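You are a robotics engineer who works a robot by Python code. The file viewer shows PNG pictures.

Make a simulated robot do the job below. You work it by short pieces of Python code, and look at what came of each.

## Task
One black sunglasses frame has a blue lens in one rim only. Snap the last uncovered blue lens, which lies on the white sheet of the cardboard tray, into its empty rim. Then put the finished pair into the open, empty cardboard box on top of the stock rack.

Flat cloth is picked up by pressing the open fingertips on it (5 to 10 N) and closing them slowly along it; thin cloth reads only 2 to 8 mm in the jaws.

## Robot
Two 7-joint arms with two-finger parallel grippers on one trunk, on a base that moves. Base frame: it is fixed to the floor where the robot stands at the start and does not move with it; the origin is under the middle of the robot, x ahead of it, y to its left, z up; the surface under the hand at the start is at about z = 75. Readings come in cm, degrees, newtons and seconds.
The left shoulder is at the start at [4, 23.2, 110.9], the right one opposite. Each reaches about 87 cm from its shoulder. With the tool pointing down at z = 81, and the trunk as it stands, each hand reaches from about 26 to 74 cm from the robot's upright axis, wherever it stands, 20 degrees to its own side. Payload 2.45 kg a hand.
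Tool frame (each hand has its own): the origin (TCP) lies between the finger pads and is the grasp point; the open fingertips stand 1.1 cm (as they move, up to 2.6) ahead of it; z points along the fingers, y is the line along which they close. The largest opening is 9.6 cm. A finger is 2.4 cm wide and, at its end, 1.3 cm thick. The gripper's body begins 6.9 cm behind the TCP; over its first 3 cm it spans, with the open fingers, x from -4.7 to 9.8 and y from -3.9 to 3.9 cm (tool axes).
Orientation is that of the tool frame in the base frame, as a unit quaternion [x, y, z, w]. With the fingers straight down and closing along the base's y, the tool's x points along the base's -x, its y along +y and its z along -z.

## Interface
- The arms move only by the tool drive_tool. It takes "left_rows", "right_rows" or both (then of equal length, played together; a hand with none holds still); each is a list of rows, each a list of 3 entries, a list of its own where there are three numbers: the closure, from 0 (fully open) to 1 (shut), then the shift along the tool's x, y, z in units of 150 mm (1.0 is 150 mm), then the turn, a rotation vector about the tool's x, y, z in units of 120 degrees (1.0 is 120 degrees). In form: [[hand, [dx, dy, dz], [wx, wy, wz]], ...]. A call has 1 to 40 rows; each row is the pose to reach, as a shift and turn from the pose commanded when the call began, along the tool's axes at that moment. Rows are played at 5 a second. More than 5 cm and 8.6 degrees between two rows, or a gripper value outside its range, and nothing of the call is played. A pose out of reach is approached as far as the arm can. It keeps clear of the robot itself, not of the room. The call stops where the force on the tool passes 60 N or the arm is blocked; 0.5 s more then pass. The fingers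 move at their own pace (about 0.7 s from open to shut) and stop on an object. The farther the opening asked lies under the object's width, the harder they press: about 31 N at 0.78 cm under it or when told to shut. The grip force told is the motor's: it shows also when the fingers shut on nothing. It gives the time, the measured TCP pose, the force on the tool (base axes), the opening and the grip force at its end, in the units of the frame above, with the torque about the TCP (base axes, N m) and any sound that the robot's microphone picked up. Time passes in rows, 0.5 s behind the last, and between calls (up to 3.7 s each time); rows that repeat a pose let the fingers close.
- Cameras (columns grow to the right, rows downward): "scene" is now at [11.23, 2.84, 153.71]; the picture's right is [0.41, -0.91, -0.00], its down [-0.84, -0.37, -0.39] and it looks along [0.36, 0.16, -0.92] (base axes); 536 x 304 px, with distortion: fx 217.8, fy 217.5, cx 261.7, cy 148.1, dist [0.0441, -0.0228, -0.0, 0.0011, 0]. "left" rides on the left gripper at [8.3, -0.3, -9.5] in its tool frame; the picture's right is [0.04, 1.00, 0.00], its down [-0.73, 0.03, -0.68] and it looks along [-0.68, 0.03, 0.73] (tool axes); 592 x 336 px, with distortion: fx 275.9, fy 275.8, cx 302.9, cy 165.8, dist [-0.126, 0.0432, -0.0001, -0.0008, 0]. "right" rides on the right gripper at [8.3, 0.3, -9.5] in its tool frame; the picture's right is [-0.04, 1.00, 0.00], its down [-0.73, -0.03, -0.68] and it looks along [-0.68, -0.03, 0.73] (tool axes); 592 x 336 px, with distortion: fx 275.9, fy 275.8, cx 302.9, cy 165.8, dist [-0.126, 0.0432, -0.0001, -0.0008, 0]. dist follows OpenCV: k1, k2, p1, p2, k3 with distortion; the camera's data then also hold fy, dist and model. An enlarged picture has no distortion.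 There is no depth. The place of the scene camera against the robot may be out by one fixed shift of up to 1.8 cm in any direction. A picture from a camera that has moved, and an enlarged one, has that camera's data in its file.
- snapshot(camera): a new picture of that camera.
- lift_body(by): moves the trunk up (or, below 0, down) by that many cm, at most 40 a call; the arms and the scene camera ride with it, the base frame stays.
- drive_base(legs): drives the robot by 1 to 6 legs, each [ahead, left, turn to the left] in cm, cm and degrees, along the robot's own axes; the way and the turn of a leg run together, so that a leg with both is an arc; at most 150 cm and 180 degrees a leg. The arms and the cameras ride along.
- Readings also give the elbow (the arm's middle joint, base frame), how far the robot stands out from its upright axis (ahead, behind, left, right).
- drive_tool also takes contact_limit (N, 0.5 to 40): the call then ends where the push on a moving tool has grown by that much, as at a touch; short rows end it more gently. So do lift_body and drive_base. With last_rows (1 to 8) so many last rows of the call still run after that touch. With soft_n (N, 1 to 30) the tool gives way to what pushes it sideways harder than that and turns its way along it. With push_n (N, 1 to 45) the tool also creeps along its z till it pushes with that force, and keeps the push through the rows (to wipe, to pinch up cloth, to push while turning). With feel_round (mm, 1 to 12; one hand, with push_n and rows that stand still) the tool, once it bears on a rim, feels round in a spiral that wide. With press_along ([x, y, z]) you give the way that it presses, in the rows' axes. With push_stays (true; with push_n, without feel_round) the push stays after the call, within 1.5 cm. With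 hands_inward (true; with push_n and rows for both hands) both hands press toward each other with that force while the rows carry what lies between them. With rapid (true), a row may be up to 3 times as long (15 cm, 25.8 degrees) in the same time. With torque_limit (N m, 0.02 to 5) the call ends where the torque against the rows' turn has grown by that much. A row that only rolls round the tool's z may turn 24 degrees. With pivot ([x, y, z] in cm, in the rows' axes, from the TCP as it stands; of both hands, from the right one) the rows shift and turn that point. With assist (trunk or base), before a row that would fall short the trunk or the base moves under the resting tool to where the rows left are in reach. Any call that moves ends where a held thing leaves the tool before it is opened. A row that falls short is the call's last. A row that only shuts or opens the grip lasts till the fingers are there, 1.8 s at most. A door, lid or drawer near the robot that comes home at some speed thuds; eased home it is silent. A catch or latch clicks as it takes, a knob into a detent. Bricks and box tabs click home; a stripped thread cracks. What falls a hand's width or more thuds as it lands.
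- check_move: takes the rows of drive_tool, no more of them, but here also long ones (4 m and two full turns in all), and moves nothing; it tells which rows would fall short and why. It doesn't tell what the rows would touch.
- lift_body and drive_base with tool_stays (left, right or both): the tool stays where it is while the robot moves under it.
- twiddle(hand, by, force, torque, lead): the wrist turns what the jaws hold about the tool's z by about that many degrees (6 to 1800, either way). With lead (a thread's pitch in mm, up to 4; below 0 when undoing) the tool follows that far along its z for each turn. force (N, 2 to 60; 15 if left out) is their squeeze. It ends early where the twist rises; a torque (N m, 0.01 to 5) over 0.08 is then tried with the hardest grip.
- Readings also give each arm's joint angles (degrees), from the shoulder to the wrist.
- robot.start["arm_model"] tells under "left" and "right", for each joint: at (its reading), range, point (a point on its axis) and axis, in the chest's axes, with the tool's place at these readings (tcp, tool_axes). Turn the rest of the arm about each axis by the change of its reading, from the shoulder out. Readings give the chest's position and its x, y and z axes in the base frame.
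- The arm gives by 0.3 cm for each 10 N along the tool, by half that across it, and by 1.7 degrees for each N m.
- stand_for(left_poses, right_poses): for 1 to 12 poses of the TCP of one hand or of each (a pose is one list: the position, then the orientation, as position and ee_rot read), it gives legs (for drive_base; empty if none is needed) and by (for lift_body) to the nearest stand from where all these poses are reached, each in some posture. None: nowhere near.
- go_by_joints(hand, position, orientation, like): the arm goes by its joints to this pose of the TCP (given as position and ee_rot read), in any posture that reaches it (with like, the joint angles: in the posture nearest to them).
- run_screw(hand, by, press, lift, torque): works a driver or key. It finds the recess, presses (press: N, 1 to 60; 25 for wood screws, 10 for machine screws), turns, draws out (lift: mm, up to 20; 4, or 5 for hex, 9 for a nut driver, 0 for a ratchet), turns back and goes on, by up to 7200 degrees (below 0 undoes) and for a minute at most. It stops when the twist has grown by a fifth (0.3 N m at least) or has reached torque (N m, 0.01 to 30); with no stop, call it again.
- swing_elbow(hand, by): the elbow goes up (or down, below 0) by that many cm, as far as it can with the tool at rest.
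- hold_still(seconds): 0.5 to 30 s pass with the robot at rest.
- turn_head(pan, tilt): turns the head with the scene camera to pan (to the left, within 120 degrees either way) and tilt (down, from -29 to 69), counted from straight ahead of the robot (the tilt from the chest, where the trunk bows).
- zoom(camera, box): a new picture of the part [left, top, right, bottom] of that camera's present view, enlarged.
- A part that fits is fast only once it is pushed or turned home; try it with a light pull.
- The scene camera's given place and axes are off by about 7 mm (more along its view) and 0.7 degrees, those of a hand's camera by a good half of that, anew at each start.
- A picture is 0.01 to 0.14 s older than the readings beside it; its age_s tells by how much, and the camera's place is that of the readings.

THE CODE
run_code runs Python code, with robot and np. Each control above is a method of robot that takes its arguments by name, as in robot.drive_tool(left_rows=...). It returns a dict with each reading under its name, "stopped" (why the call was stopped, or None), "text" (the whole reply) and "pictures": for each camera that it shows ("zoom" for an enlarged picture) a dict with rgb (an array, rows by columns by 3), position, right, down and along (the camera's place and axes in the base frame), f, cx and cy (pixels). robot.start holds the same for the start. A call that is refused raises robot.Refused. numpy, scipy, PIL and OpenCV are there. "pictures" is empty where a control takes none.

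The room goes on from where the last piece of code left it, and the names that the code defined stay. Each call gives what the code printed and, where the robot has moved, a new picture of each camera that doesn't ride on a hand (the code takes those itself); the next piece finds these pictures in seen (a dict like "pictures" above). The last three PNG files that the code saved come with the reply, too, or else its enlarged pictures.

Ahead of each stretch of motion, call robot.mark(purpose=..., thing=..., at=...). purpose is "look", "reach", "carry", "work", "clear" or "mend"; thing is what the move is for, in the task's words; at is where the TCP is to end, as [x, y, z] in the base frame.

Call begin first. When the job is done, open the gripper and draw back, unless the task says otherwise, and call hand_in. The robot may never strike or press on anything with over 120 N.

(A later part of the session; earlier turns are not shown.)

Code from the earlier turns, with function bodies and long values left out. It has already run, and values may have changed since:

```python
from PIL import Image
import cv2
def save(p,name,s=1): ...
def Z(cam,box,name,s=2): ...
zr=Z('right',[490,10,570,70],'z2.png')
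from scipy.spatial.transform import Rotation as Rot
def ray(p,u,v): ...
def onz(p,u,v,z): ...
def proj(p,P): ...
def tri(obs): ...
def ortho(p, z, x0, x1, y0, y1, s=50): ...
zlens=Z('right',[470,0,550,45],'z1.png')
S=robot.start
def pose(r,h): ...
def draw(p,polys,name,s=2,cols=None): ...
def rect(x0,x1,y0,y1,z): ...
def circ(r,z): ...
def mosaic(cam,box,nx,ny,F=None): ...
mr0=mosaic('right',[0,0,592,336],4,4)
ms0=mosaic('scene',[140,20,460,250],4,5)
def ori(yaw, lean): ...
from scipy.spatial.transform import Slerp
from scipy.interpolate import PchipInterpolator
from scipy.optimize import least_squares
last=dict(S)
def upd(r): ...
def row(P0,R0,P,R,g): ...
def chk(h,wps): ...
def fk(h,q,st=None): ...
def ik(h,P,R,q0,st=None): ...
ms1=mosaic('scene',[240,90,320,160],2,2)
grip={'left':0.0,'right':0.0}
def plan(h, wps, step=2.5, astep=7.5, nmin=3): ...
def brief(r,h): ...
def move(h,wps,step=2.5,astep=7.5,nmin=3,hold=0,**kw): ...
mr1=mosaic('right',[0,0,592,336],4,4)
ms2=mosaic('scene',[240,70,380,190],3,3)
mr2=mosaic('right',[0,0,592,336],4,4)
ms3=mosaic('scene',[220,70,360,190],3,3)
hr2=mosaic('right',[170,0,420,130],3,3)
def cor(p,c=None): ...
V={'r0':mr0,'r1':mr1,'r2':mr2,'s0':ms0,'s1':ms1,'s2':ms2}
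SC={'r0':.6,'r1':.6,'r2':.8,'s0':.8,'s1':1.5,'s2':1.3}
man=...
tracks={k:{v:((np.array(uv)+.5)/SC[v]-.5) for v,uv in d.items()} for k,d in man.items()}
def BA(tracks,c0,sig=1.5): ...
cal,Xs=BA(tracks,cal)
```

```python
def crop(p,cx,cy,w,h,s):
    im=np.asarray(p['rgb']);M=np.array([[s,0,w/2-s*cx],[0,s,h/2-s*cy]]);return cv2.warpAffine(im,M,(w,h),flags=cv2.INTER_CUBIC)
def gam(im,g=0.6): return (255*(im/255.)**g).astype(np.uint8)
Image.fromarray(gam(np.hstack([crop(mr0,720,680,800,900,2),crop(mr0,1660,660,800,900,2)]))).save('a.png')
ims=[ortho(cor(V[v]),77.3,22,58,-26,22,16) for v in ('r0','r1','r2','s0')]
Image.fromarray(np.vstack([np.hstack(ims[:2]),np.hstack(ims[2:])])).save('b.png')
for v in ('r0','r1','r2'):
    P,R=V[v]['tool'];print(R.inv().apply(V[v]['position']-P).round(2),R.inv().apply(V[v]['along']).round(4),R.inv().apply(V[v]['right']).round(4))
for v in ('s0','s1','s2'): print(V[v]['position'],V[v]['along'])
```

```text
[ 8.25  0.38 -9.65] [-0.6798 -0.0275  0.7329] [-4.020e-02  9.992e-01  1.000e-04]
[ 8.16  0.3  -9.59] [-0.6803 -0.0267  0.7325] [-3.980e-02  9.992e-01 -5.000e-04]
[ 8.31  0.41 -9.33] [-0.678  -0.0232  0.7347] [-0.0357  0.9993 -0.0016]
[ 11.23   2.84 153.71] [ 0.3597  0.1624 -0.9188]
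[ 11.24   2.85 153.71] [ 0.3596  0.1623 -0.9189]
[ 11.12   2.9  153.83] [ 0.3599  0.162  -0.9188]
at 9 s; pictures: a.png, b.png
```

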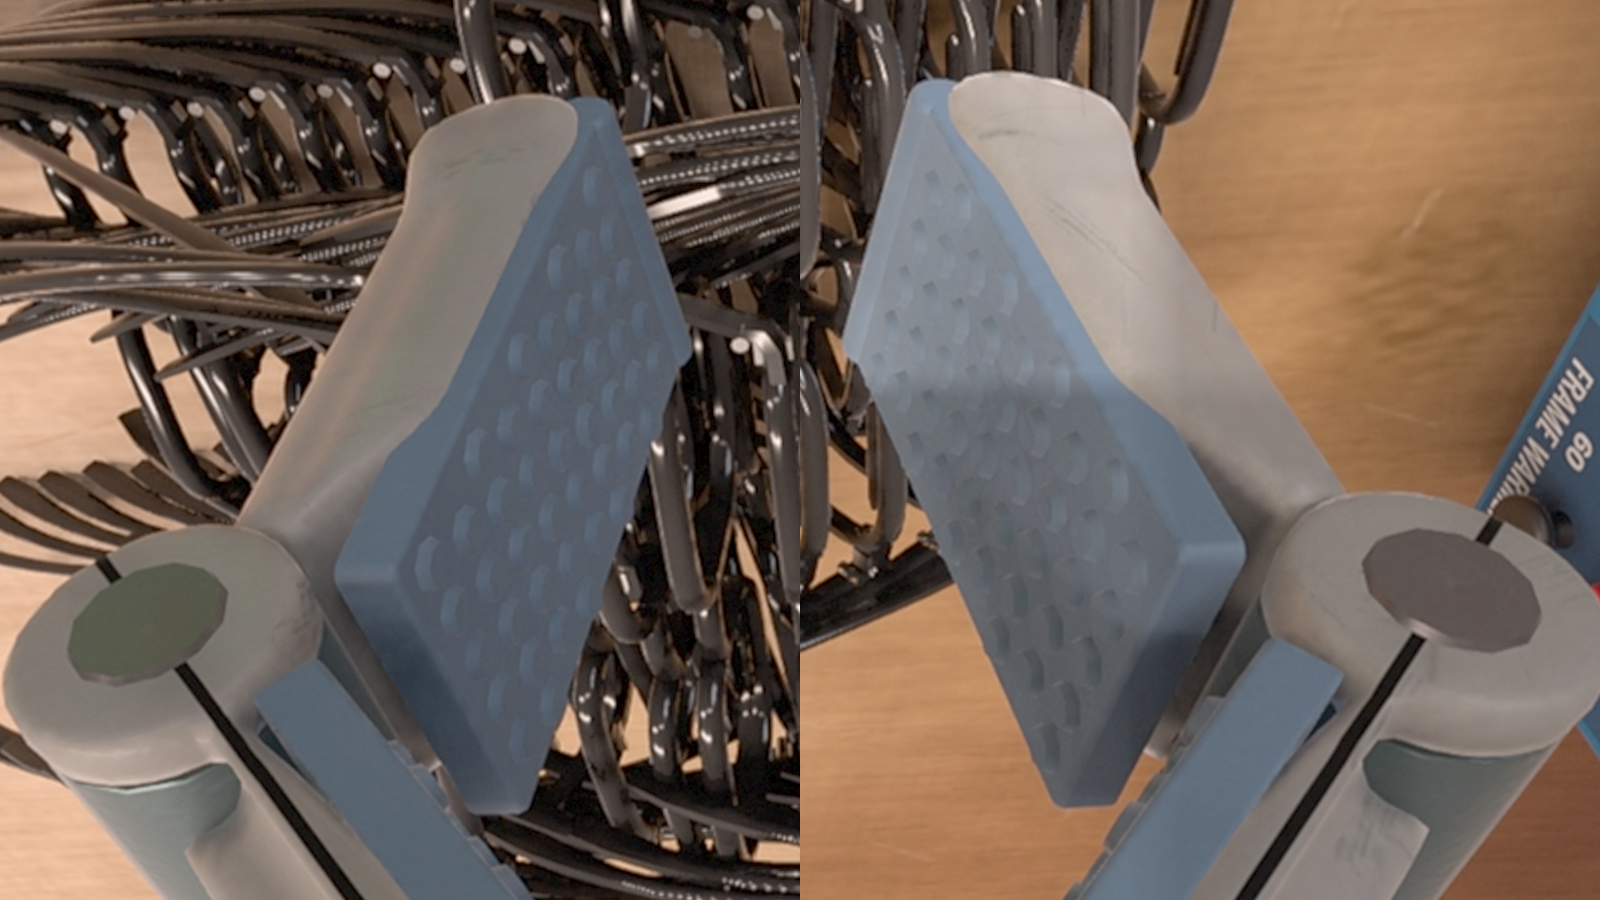

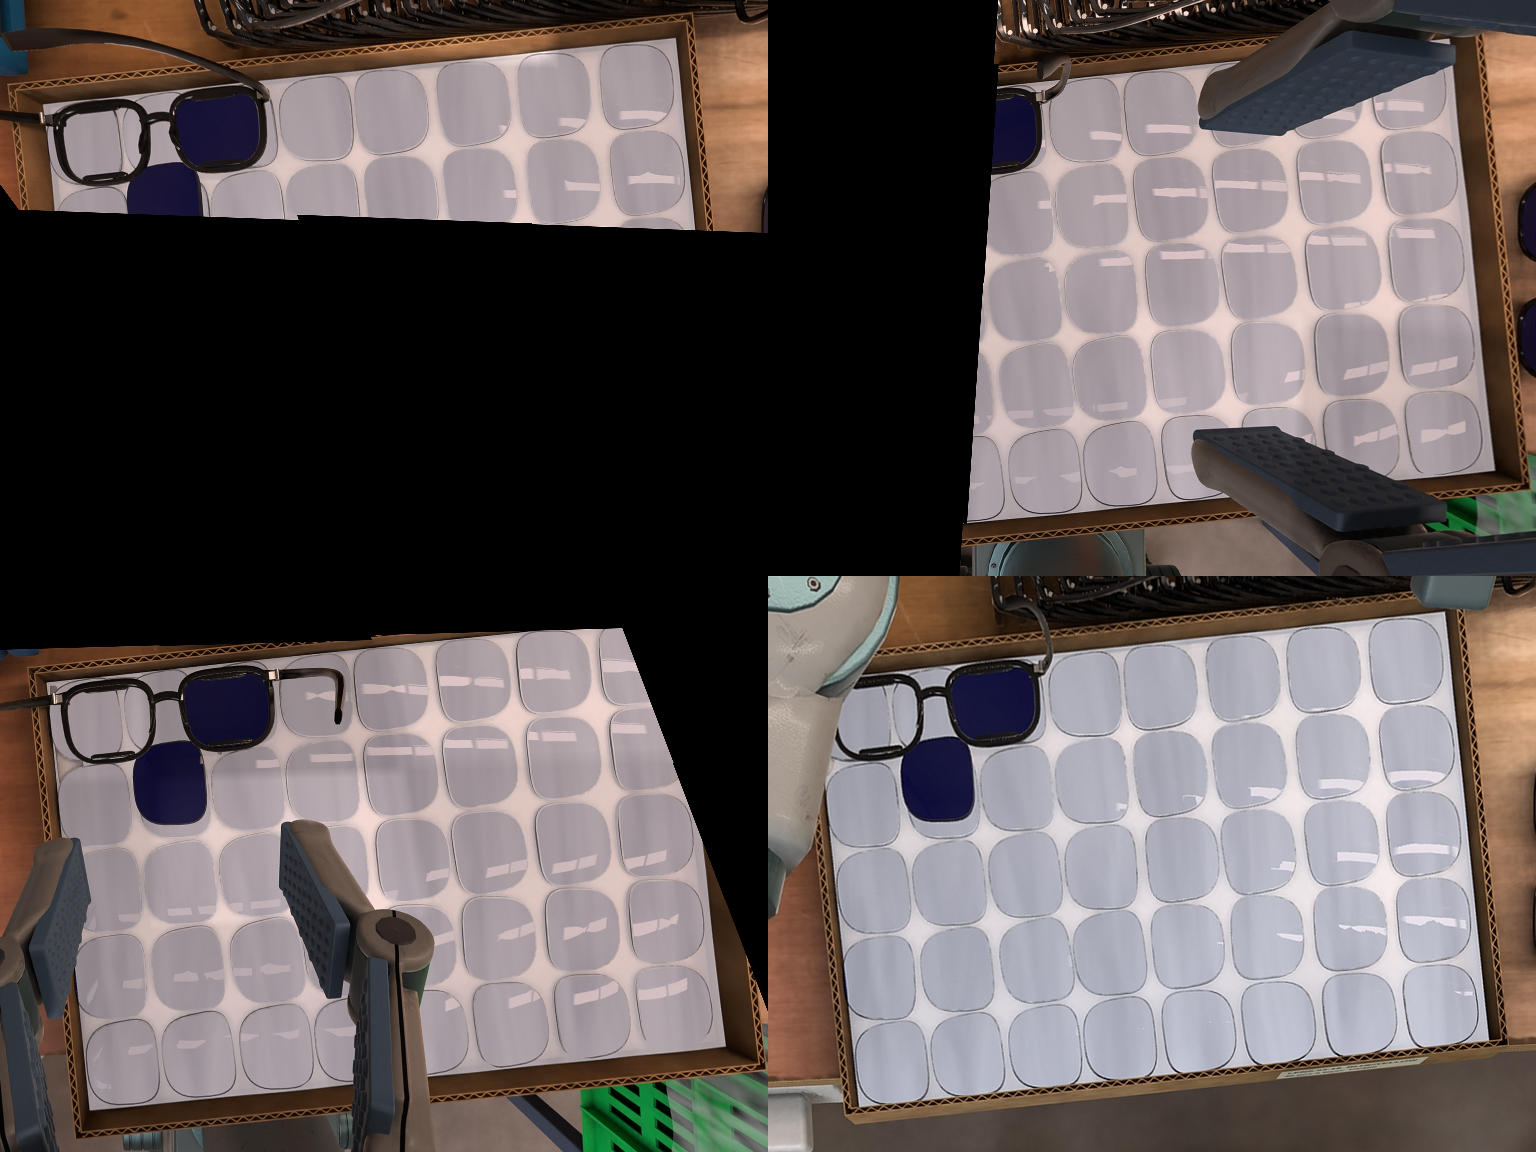

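```python
def feat(im):
    g=np.log(cv2.cvtColor(im,cv2.COLOR_RGB2GRAY).astype(np.float32)+10);g=cv2.GaussianBlur(g,(0,0),1.5);return g-cv2.GaussianBlur(g,(0,0),14)
def match(pa,pb,x,y,z,hw=1.6,sr=0.9,s=40):
    a=ortho(pa,z,x-hw,x+hw,y-hw,y+hw,s);b=ortho(pb,z,x-hw-sr,x+hw+sr,y-hw-sr,y+hw+sr,s)
    if (a.sum(2)==0).mean()>0.001 or (b.sum(2)==0).mean()>0.15: return None
    m=cv2.matchTemplate(feat(b),feat(a),cv2.TM_CCOEFF_NORMED);i,j=np.unravel_index(m.argmax(),m.shape)
    if not(0<i<m.shape[0]-1 and 0<j<m.shape[1]-1): return None
    di=.5*(m[i-1,j]-m[i+1,j])/(m[i-1,j]-2*m[i,j]+m[i+1,j]);dj=.5*(m[i,j-1]-m[i,j+1])/(m[i,j-1]-2*m[i,j]+m[i,j+1])
    return m[i,j],proj(pb,[x+sr-(i+di)/s,y+sr-(j+dj)/s,z])[0]
C={v:cor(p) for v,p in V.items()}
c00=np.array([51.37,19.04]);ex=np.array([-0.995,-0.1]);ey=np.array([0.1,-0.995])
auto={}
for i in range(1,5):
    for j in range(1,8):
        x,y=c00+ex*i*5.35+ey*j*5.0
        if i==1 and j<3: continue
        t={'s0':proj(C['s0'],[x,y,77.3])[0]}
        for v in('r0','r1','r2'):
            m=match(C['s0'],C[v],x,y,77.3)
            if m and m[0]>0.7: t[v]=m[1]
        if len(t)>1: auto['g%d%d'%(i,j)]=t
print({k:list(v)[1:] for k,v in auto.items()})
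tracks={k:{v:((np.array(uv)+.5)/SC[v]-.5) for v,uv in d.items()} for k,d in man.items()};tracks.update(auto)
camP=np.array([8.3,.3,-9.5])
M0=np.mean([V[v]['tool'][1].inv().as_matrix()@np.stack([V[v]['right'],V[v]['down'],V[v]['along']],1) for v in('r0','r1','r2')],0);U,_,Vt=np.linalg.svd(M0);M0=U@Vt
def intool(p):
    q=dict(p);q.update(position=camP,right=M0[:,0],down=M0[:,1],along=M0[:,2]);q['tool']=None;return q
def fromtool(p):
    P,R=p['tool'];M=R.as_matrix()@M0;q=dict(p);q.update(position=P+R.apply(camP),right=M[:,0],down=M[:,1],along=M[:,2]);return q
def camtool(p):
    M=np.stack([p['right'],p['down'],p['along']],1);R=Rot.from_matrix(M@M0.T);return np.array(p['position'])-R.apply(camP),R
cl=lambda u,v:np.array([720+(u-400)/2,680+(v-450)/2]);cr=lambda u,v:np.array([1660+(u-1200)/2,660+(v-450)/2])
kn=[('r0',9.62,cl(146,620),cr(1452,586)),('r1',7.66,np.array([423,425])/.6,np.array([995,404])/.6),('r2',6.04,np.array([632,543])/.8,np.array([1254,521])/.8)]
padc=[(cl(607,103),cr(912,88)),(cl(690,355),cr(845,352)),(cl(395,580),cr(1180,552)),(cl(528,808),cr(1058,802))]
def BA2(V,tracks,c0,usef=True):
    names=list(tracks);X0=[]
    for n in names:
        v,uv=list(tracks[n].items())[0];X0.append(onz(cor(V[v],c0),*uv,92.3 if 'tip' in n else 78))
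    def f(x):
        c=x[:12];zg,zs_,zt_=x[12:15];k=x[15:24];X=x[24:].reshape(-1,3);res=[]
        for v,p in V.items():
            idx=[i for i,n in enumerate(names) if v in tracks[n]]
            if idx:
                w=np.array([4. if 'tip' in names[i] else 1.3 for i in idx])[:,None]
                res+=list(((proj(cor(p,c),X[idx])-np.array([tracks[names[i]][v] for i in idx]))/w).ravel())
        f.n=len(res)
        for i,n in enumerate(names):
            if n[0] in 'gst': res.append((X[i,2]-{'g':zg,'s':zs_,'t':zt_}[n[0]])/0.05)
        wf=1 if usef else 1e-2
        for i,(v,g,a,b) in enumerate(kn):
            res+=list((proj(cor(intool(V[v]),c),[[k[0],-g/2-k[1],k[2+i]],[k[0],g/2+k[1],k[2+i]]])-[a,b]).ravel()/2*wf)
        for (a,b),(px,pz) in zip(padc,[(k[5],k[6]),(-k[5],k[6]),(k[7],k[8]),(-k[7],k[8])]):
            res+=list((proj(cor(intool(V['r0']),c),[[px,-4.83,pz],[px,4.83,pz]])-[a,b]).ravel()/4*wf)
        res.append((k[6]-1.1)/.1*wf)
        return np.r_[res,c/np.array([.3]*3+[.35]*3+[1.]*3+[.6]*3)]
    x0=np.r_[c0,77.3,77.3,79,1.3,1,-3,-2.5,-2,1.1,1.1,1.2,-2.5,np.ravel(X0)]
    s=least_squares(f,x0,loss='soft_l1');r=f(s.x)
    print('cost',round(s.cost,1),'rms',np.sqrt(np.mean(r[:f.n]**2)).round(2),'cal',s.x[:12].round(2),'z',s.x[12:15].round(2),'k',s.x[15:24].round(2))
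    return s.x[:12],dict(zip(names,s.x[24:].reshape(-1,3)))
Vt_={v:(fromtool(p) if 'tool' in p else p) for v,p in V.items()}
for uf in (False,True):
    ca,Xa=BA2(V,tracks,np.zeros(12),uf);cb,Xb=BA2(Vt_,tracks,np.zeros(12),uf)
for n in man: print(n,Xa[n].round(2),Xb[n].round(2))
```

```text
{'g14': ['r0'], 'g15': ['r0'], 'g16': ['r0'], 'g17': ['r0', 'r1'], 'g21': ['r2'], 'g24': ['r2'], 'g31': ['r2'], 'g32': ['r2'], 'g33': ['r1'], 'g34': ['r1'], 'g35': ['r1'], 'g36': ['r1'], 'g37': ['r1'], 'g41': ['r2'], 'g42': ['r1', 'r2'], 'g43': ['r1'], 'g46': ['r1'], 'g47': ['r1']}
cost 26.8 rms 0.64 cal [-0.55  0.06 -1.32 -0.66 -0.09 -0.12  0.41 -0.89  1.29 -0.33 -0.36 -0.06] z [77.42 77.54 79.29] k [ 1.27  1.54 -4.16 -3.36 -2.92  1.27  0.5   1.24 -3.95]
cost 26.6 rms 0.72 cal [-0.49 -0.07 -0.72 -0.3  -0.28 -0.51  0.22  0.28  0.59  0.12 -0.54 -0.41] z [75.98 76.18 77.83] k [ 1.08  1.48 -3.64 -2.85 -2.42  1.22  0.81  1.17 -3.49]
cost 47.5 rms 0.89 cal [-0.45 -0.23 -0.54 -0.39 -0.12  0.37  0.25 -0.45  3.19  0.04 -0.02  0.35] z [77.12 77.47 78.97] k [ 1.25  1.36 -3.57 -2.82 -2.4   1.22  0.95  1.14 -3.26]
cost 44.5 rms 0.9 cal [-0.34 -0.27 -0.32 -0.08 -0.6   0.3  -0.21  0.46  2.13  0.44 -0.06  0.37] z [75.99 76.34 77.88] k [ 1.12  1.38 -3.3  -2.55 -2.12  1.21  1.11  1.12 -3.08]
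tFR [ 55.75 -20.38  78.97] [ 56.   -20.82  77.87]
sFR [ 55.16 -19.64  77.47] [ 55.38 -20.07  76.35]
tFL [51.98 19.21 79.08] [52.26 19.84 77.9 ]
sFL [51.49 18.54 77.47] [51.72 19.12 76.34]
tNR [ 28.76 -22.56  78.97] [ 28.23 -22.99  77.86]
sNR [ 29.2  -21.98  77.47] [ 28.71 -22.36  76.35]
tNL [25.18 16.73 78.92] [24.48 17.27 77.86]
Rtip [47.32  6.27 92.07] [47.44  6.33 91.46]
Ltip [46.21 17.37 91.86] [46.2  17.9  91.02]
Lh [50.31 17.9  78.33] [50.63 18.55 76.81]
Rh [51.63  4.9  78.27] [51.73  5.02 77.39]
at 9 s; pictures: none, as the robot has not moved
```

```python
def avgp(p):
    q=fromtool(p)
    for k in('position','right','down','along'): q[k]=(np.array(q[k])+np.array(p[k]))/2
    return q
Vm={v:(avgp(p) if 'tool' in p else p) for v,p in V.items()}
cal,Xm=BA2(Vm,tracks,np.zeros(12),True)
def seen_in_tool(p,P,R):
    q=cor(p);Ri=R.inv();q.update(position=Ri.apply(q['position']-P),right=Ri.apply(q['right']),down=Ri.apply(q['down']),along=Ri.apply(q['along']));return q
g0=seen_in_tool(ms0,*mr0['tool']);g1=seen_in_tool(ms2,*mr1['tool']);g2=seen_in_tool(ms3,*mr2['tool']);gl=seen_in_tool(ms0,*pose(S,'left'))
print('cam box centre',tri([(g0,1158/.8,632/.8),(g1,638/1.3,378/1.3),(g2,643/1.1,221/1.1),(gl,179/.8,160/.8)]))
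def boxw(c,hs,M=np.eye(3)):
    s=np.array([[-1,-1,-1],[1,-1,-1],[1,1,-1],[-1,1,-1],[-1,-1,-1],[-1,-1,1],[1,-1,1],[1,-1,-1],[1,-1,1],[1,1,1],[1,1,-1],[1,1,1],[-1,1,1],[-1,1,-1],[-1,1,1],[-1,-1,1]])
    return np.array(c)+(s*hs)@M.T
mod=[boxw([0,0,-9.2],[2.4,3.9,2.1]),boxw([-3.5,0,-10.5],[1.2,1.5,2.0]),circ(3.6,-11.5),circ(3.6,-14),boxw(camP-M0[:,2]*1.3,[1.3,1.3,1.2],M0),boxw([5.7,0.1,-11.3],[2.4,.6,.6])]
for g,n in((g0,'a'),(g1,'b'),(gl,'c')):
    draw(g,mod,'t.png',2);im=np.array(Image.open('t.png'));u,v=(proj(g,[2,0,-8])[0]*2).astype(int)
    Image.fromarray(gam(im[max(0,v-500):v+500,max(0,u-550):u+550],.8)).save(n+'.png')
```

```text
cost 41.2 rms 0.77 cal [-0.4  -0.27 -0.42 -0.27 -0.34  0.33  0.04 -0.03  2.72  0.22 -0.04  0.35] z [76.57 76.95 78.46] k [ 1.19  1.37 -3.42 -2.67 -2.24  1.21  1.05  1.13 -3.15]
cam box centre (array([  8.92,   0.24, -10.03]), [0.08, 0.23, 0.05, 0.33])
at 9 s; pictures: a.png, b.png, c.png
```

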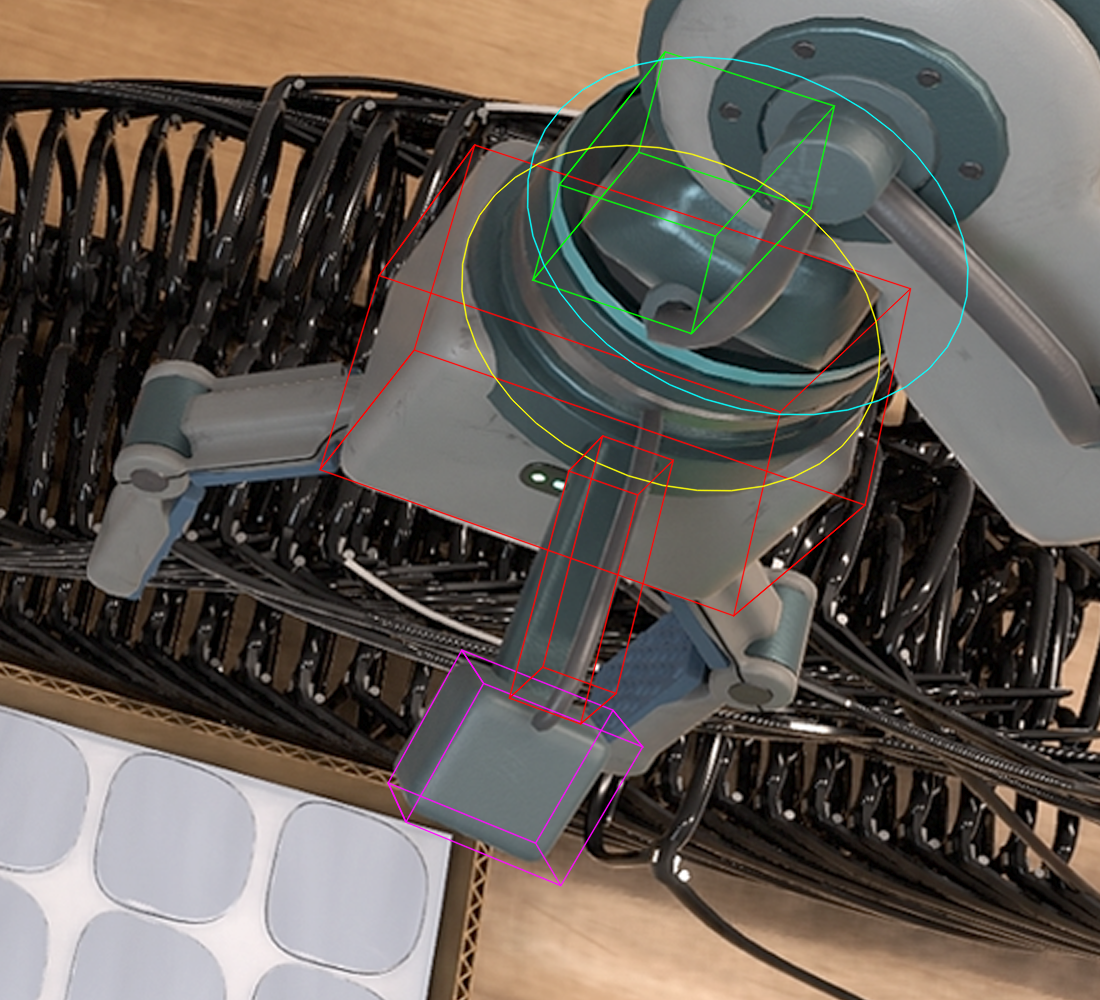

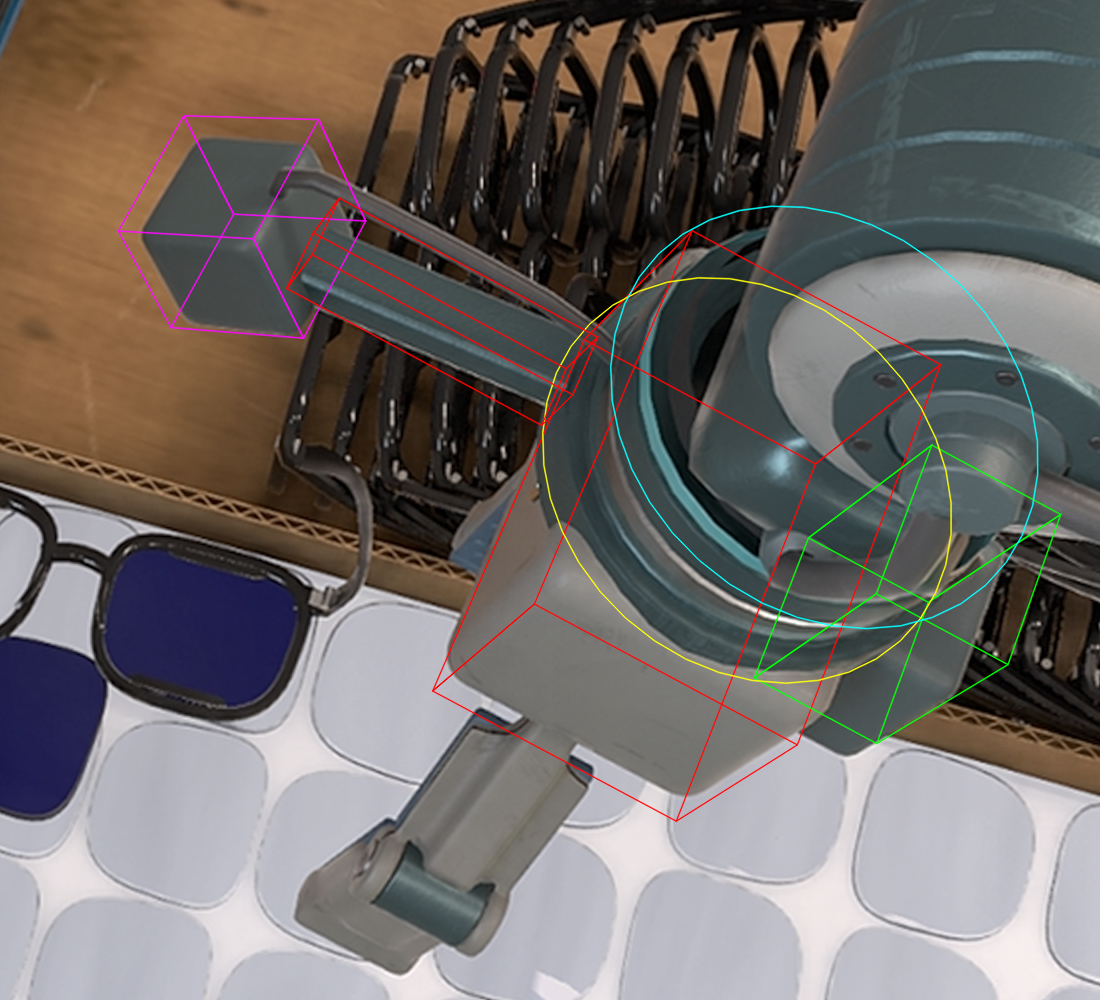

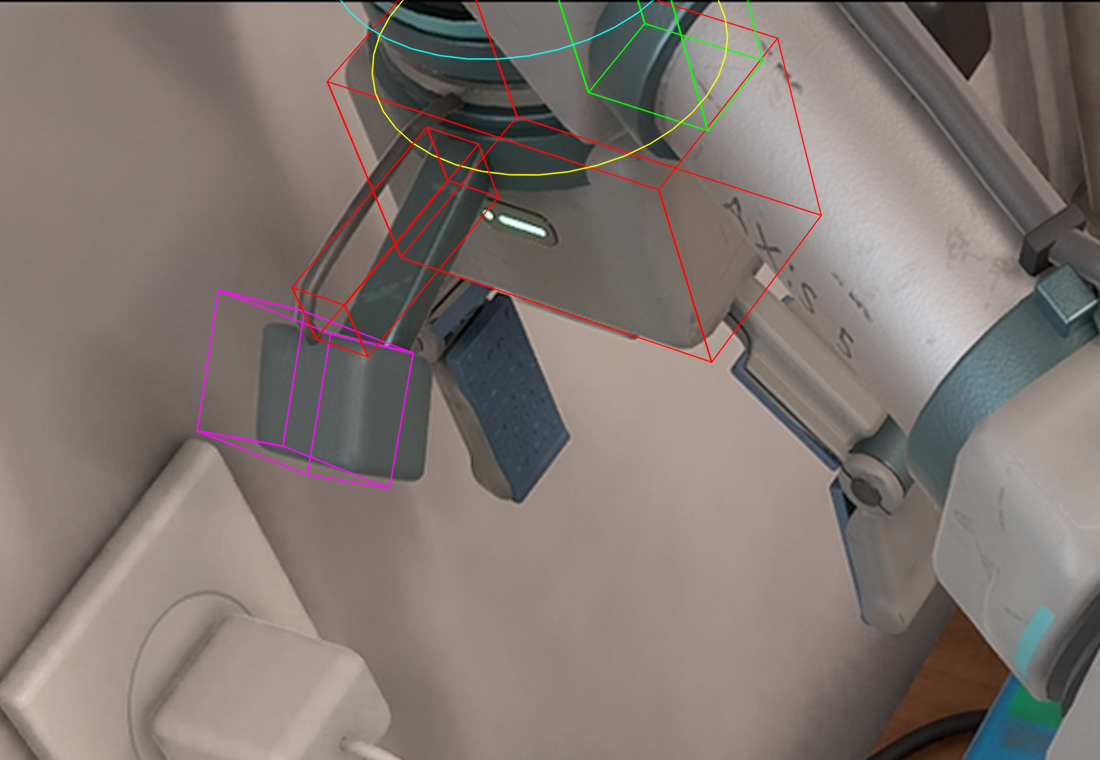

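```python
from scipy.interpolate import CubicSpline
def dense(pts,n=300):
    pts=np.array(pts,float);s=np.r_[0,np.cumsum(np.linalg.norm(np.diff(pts,axis=0),axis=1))];return CubicSpline(s,pts)(np.linspace(0,s[-1],n))
H2=cor(avgp(hr2));R0c=cor(avgp(mr0));S1=cor(ms1)
def curve(pa,A,pb,B):
    B=dense(B);out=[]
    for a in A:
        e=[sum(tri([(pa,*a),(pb,*b)])[1]) for b in B];i=int(np.argmin(e));out.append(tri([(pa,*a),(pb,*B[i])])[0]);
    return np.array(out)
for n in man: print(n,Xm[n].round(2))
A=np.array([(1425,152),(1500,151),(1580,148),(1650,150),(1682,175),(1688,220),(1678,280),(1657,355)])
B=np.array([(972,160),(1000,176),(1040,194),(1090,203),(1140,205),(1180,203),(1217,200)])/.6
Cs=np.array([(886,565),(905,558),(917,530),(918,490),(908,462),(885,448),(860,444)])/1.5
AL=np.array([(475,236),(400,248),(300,263),(200,280),(130,305),(100,350),(92,420),(96,482)])
CL=np.array([(486,454),(468,440),(452,415),(444,380),(438,350),(442,335),(447,328)])/1.5
from scipy.spatial import cKDTree
def fitc(P0,P1,obs,init=None):
    t=np.linspace(0,1,6);base=P0+t[:,None]*(P1-P0);tr=[(p,cKDTree(dense(o,2000))) for p,o in obs]
    def mk(x):
        K=base.copy();K[1:-1,:2]+=x.reshape(4,2);return CubicSpline(t,K)(np.linspace(0,1,30))
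    x0=np.array([.8,0,1.6,0,2.2,0,1.8,0]) if init is None else init
    s=least_squares(lambda x:np.concatenate([k.query(proj(p,mk(x)))[0] for p,k in tr]+[(x-x0)*3]),x0,diff_step=1e-2);print(np.sqrt(np.mean(s.fun**2)));return mk(s.x),s.x
TR,x=fitc(Xm['Rh'],Xm['Rtip'],[(H2,A),(R0c,B),(S1,Cs)],np.array([.8,-.3,1.6,-.5,2.2,-.5,1.8,-.3]))
TL,x=fitc(Xm['Lh'],Xm['Ltip'],[(H2,AL),(S1,CL)],x*np.tile([1,-1],4))
print(np.hstack([TR,TL])[::3].round(2))
draw(H2,[TR,TL],'a.png',1)
```

```text
tFR [ 55.86 -20.58  78.46]
sFR [ 55.26 -19.83  76.95]
tFL [52.1  19.51 78.53]
sFL [51.59 18.81 76.95]
tNR [ 28.52 -22.75  78.45]
sNR [ 28.98 -22.14  76.95]
tNL [24.86 16.99 78.43]
Rtip [47.38  6.31 91.76]
Ltip [46.21 17.62 91.45]
Lh [50.45 18.21 77.59]
Rh [51.67  4.96 77.84]
2.5402536287656217
2.9920148017919543
[[51.67  4.96 77.84 50.45 18.21 77.59]
 [51.37  4.48 79.28 50.05 18.77 79.02]
 [51.08  4.25 80.72 49.7  19.03 80.46]
 [50.8   4.21 82.16 49.4  19.09 81.89]
 [50.52  4.32 83.6  49.1  19.08 83.33]
 [50.22  4.52 85.04 48.8  19.06 84.76]
 [49.88  4.75 86.48 48.49 19.   86.19]
 [49.46  5.   87.92 48.14 18.84 87.63]
 [48.89  5.34 89.36 47.65 18.54 89.06]
 [48.09  5.84 90.8  46.9  18.06 90.49]]
at 9 s; pictures: a.png
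```

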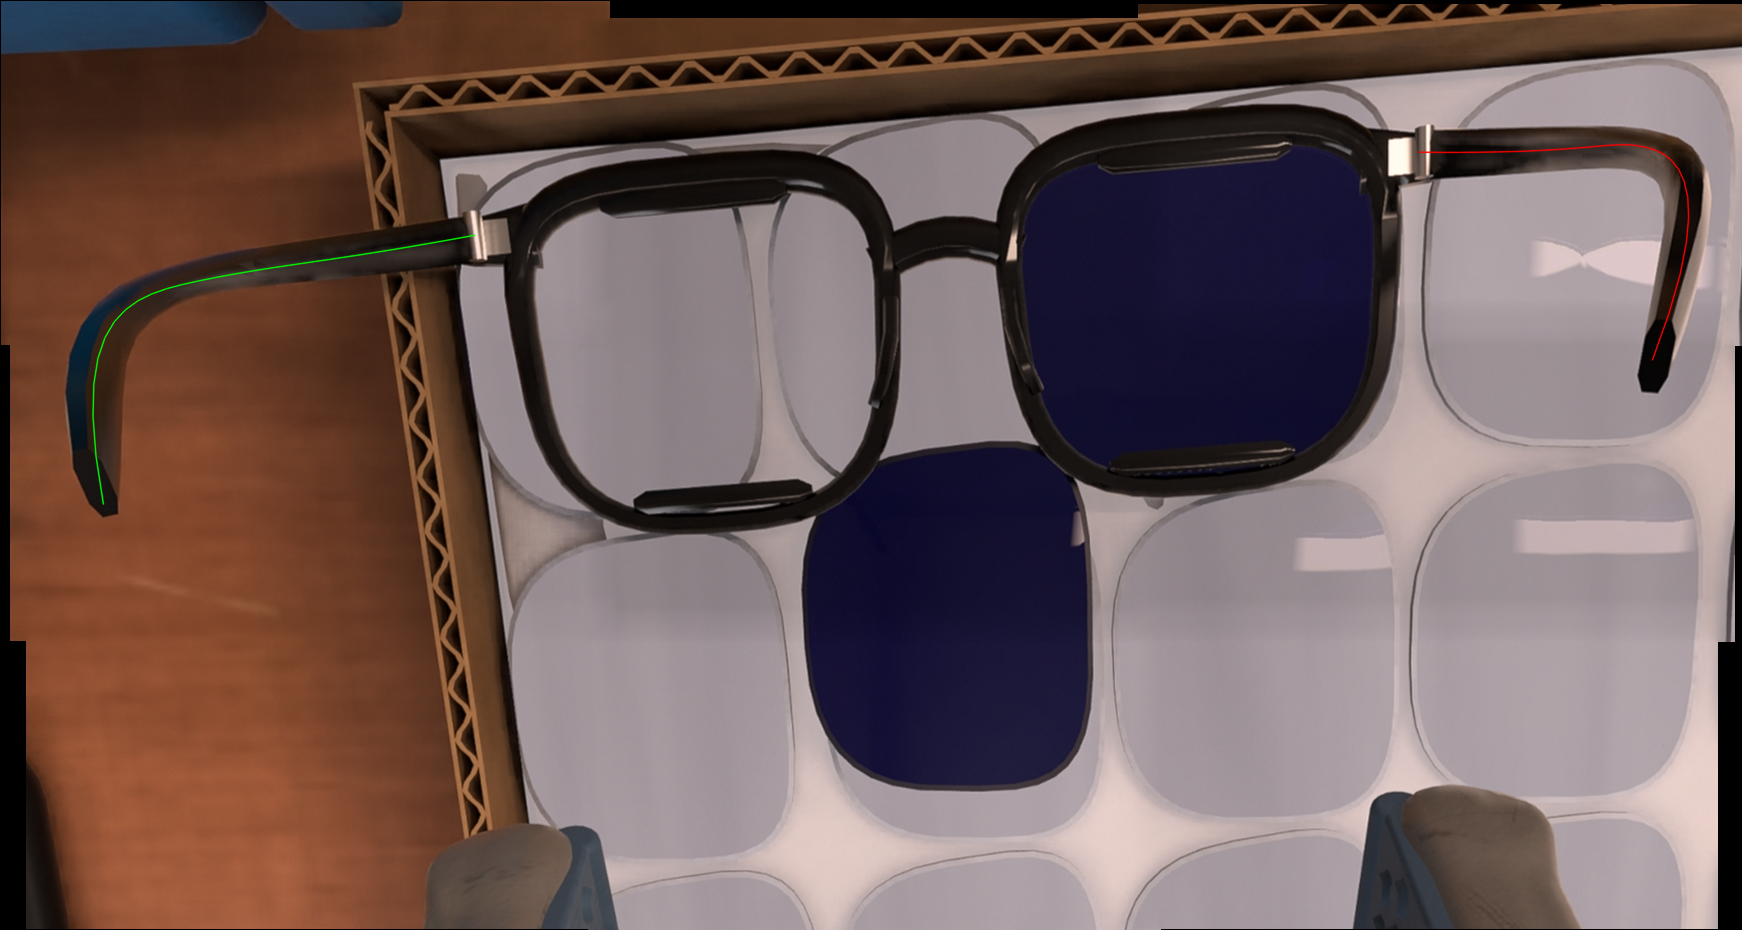

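```python
def tipz(g): return 1.1+np.sqrt(5.3**2-(g/2+1.37-2.5)**2)-3.82
def sdb(X,c,hs,M=np.eye(3)):
    q=np.abs((X-np.array(c))@M)-hs;return np.linalg.norm(np.maximum(q,0),axis=1)+np.minimum(q.max(1),0)
def seg(X,a,b):
    a=np.array(a,float);b=np.array(b,float);t=np.clip((X-a)@(b-a)/((b-a)@(b-a)),0,1);return np.linalg.norm(X-a-t[:,None]*(b-a),axis=1)
def clear(P,R,g,pts,rad=0.3):
    X=R.inv().apply(pts-P);tz=tipz(g);Y=X.copy();Y[:,1]=abs(Y[:,1])
    d={'body':sdb(X,[0,0,-9.1],[2.4,3.9,2.2]),'rear':sdb(X,[-3.5,0,-9.8],[1.2,1.6,2.2]),
       'ring':np.hypot(np.maximum(np.hypot(X[:,0],X[:,1])-3.6,0),np.maximum(X[:,2]+10.6,0)),
       'stalk':seg(X,[3.3,0,-11.5],[8.7,.3,-10.2])-.8,'cam':sdb(X,[8.9,.3,-10.1],[1.2]*3,M0),
       'fing':np.minimum(sdb(Y,[0,g/2+.65,tz-2.2],[1.2,.65,2.2]),sdb(Y,[0,g/2+1.2,tz-6.3],[1.25,1.,2.7]))}
    k=min(d,key=lambda k:d[k].min());return round(float(d[k].min()-rad),2),k
def at_corner(Cp,R,g):
    # TCP so that the lower fingertip edge (tool x=-1.2, z=tip) is at Cp
    return np.array(Cp,float)-R.apply([-1.2,0,tipz(g)])
o=ortho(H2,77.2,41,53,3,20,80);Image.fromarray(gam(o,.7)).save('a.png')
Lc=onz(H2,948,617,77.2);Rc=onz(H2,705,345,77.3);print(Lc,Rc)
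for lean in (0,4,8,12,16,20):
  for off in (-0.6,0):
    R=ori(3,lean);P=at_corner([Lc[0]+off,Lc[1],76.8],R,5.4)
    R2=ori(95.3,lean);P2=at_corner([Rc[0],Rc[1]+off,77.5],R2,4.5)
    print(lean,off,'pick',clear(P,R,5.4,TL),clear(P,R,5.4,TR),'place',clear(P2,R2,4.5,TL),clear(P2,R2,4.5,TR))
```

```text
[45.35018013 11.32862558 77.2       ] [49.09784716 14.97495546 77.3       ]
0 -0.6 pick (2.22, 'body') (1.38, 'ring') place (-0.3, 'ring') (4.16, 'rear')
0 0 pick (2.24, 'body') (1.25, 'ring') place (-0.62, 'body') (4.75, 'rear')
4 -0.6 pick (2.16, 'body') (1.34, 'body') place (0.17, 'ring') (3.18, 'rear')
4 0 pick (2.2, 'body') (1.32, 'body') place (-0.29, 'ring') (3.78, 'rear')
8 -0.6 pick (2.09, 'body') (1.42, 'body') place (0.98, 'ring') (2.28, 'rear')
8 0 pick (2.14, 'body') (1.25, 'body') place (0.48, 'ring') (2.86, 'rear')
12 -0.6 pick (2.32, 'body') (1.96, 'body') place (1.21, 'fing') (1.53, 'rear')
12 0 pick (2.15, 'body') (1.54, 'body') place (0.74, 'fing') (2.09, 'rear')
16 -0.6 pick (2.86, 'body') (2.76, 'body') place (1.29, 'fing') (0.83, 'rear')
16 0 pick (2.52, 'body') (2.24, 'body') place (0.84, 'fing') (1.41, 'rear')
20 -0.6 pick (3.56, 'body') (3.64, 'body') place (1.33, 'cam') (0.27, 'rear')
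20 0 pick (3.14, 'body') (3.1, 'body') place (0.96, 'fing') (0.77, 'rear')
at 9 s; pictures: a.png
```

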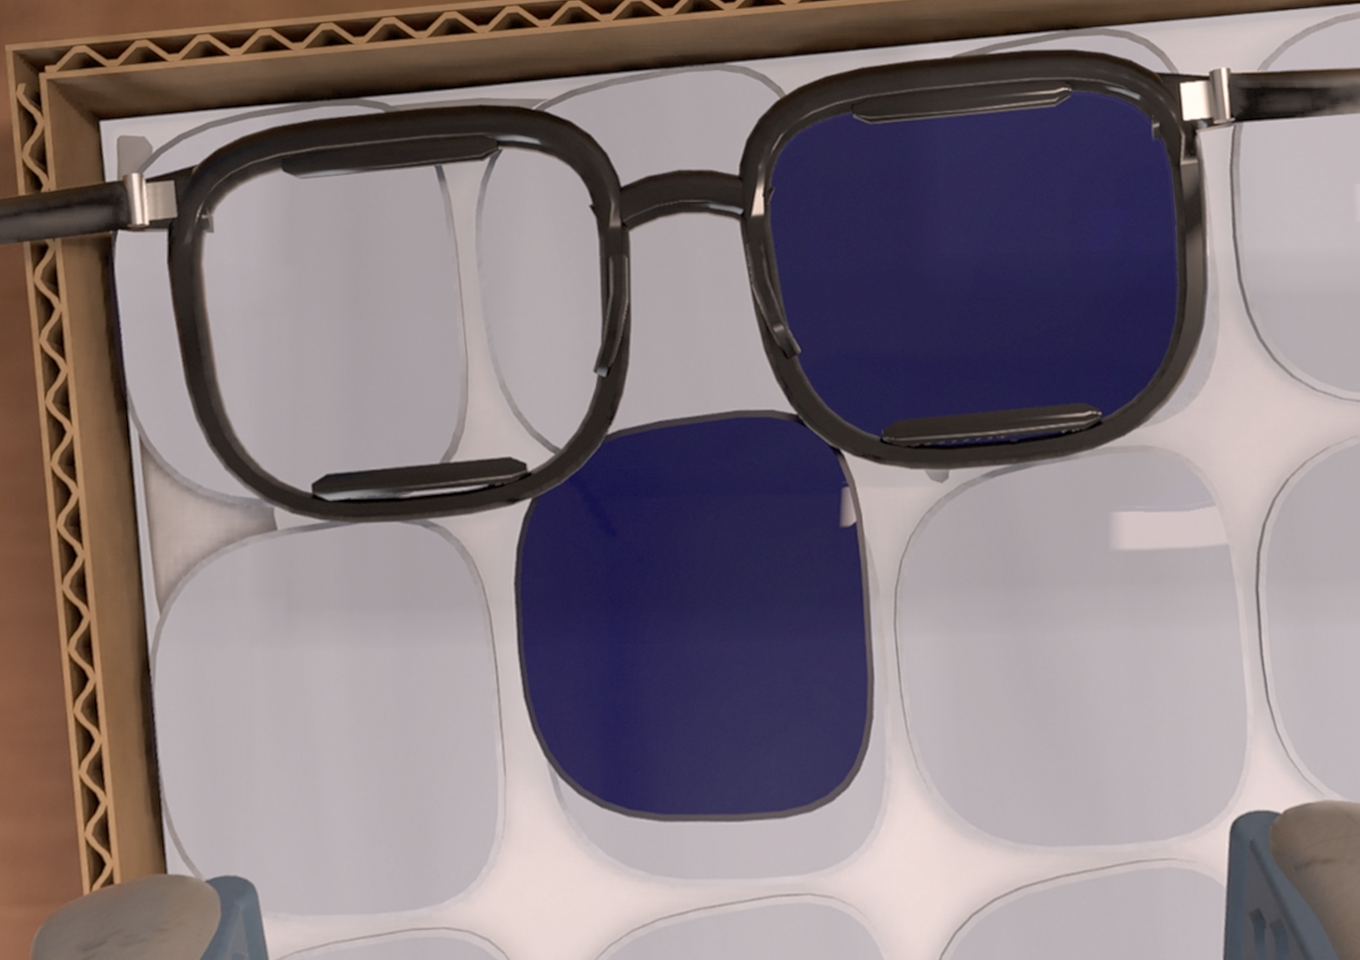

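```python
z1=robot.zoom(camera='right',box=[275,55,335,118])['pictures']['zoom']
z2=robot.zoom(camera='right',box=[238,18,302,82])['pictures']['zoom']
z3=robot.zoom(camera='right',box=[312,14,380,76])['pictures']['zoom']
im=np.hstack([z['rgb'][:,120:472] for z in(z1,z2,z3)])
Image.fromarray(gam(cv2.resize(im,None,fx=1.8,fy=1.8,interpolation=cv2.INTER_CUBIC),.5)).save('a.png')
Image.fromarray(gam(np.vstack([crop(mr1,1190,940,1400,700,3.5),crop(ms0,1530,1110,1400,900,3)]),.5)).save('b.png')
Image.fromarray(gam(np.vstack([cv2.resize(z['rgb'],None,fx=2.2,fy=2.2,interpolation=cv2.INTER_CUBIC) for z in (zr,zlens)]),.45)).save('c.png')
```

```text
at 9 s; pictures: a.png, b.png, c.png
```

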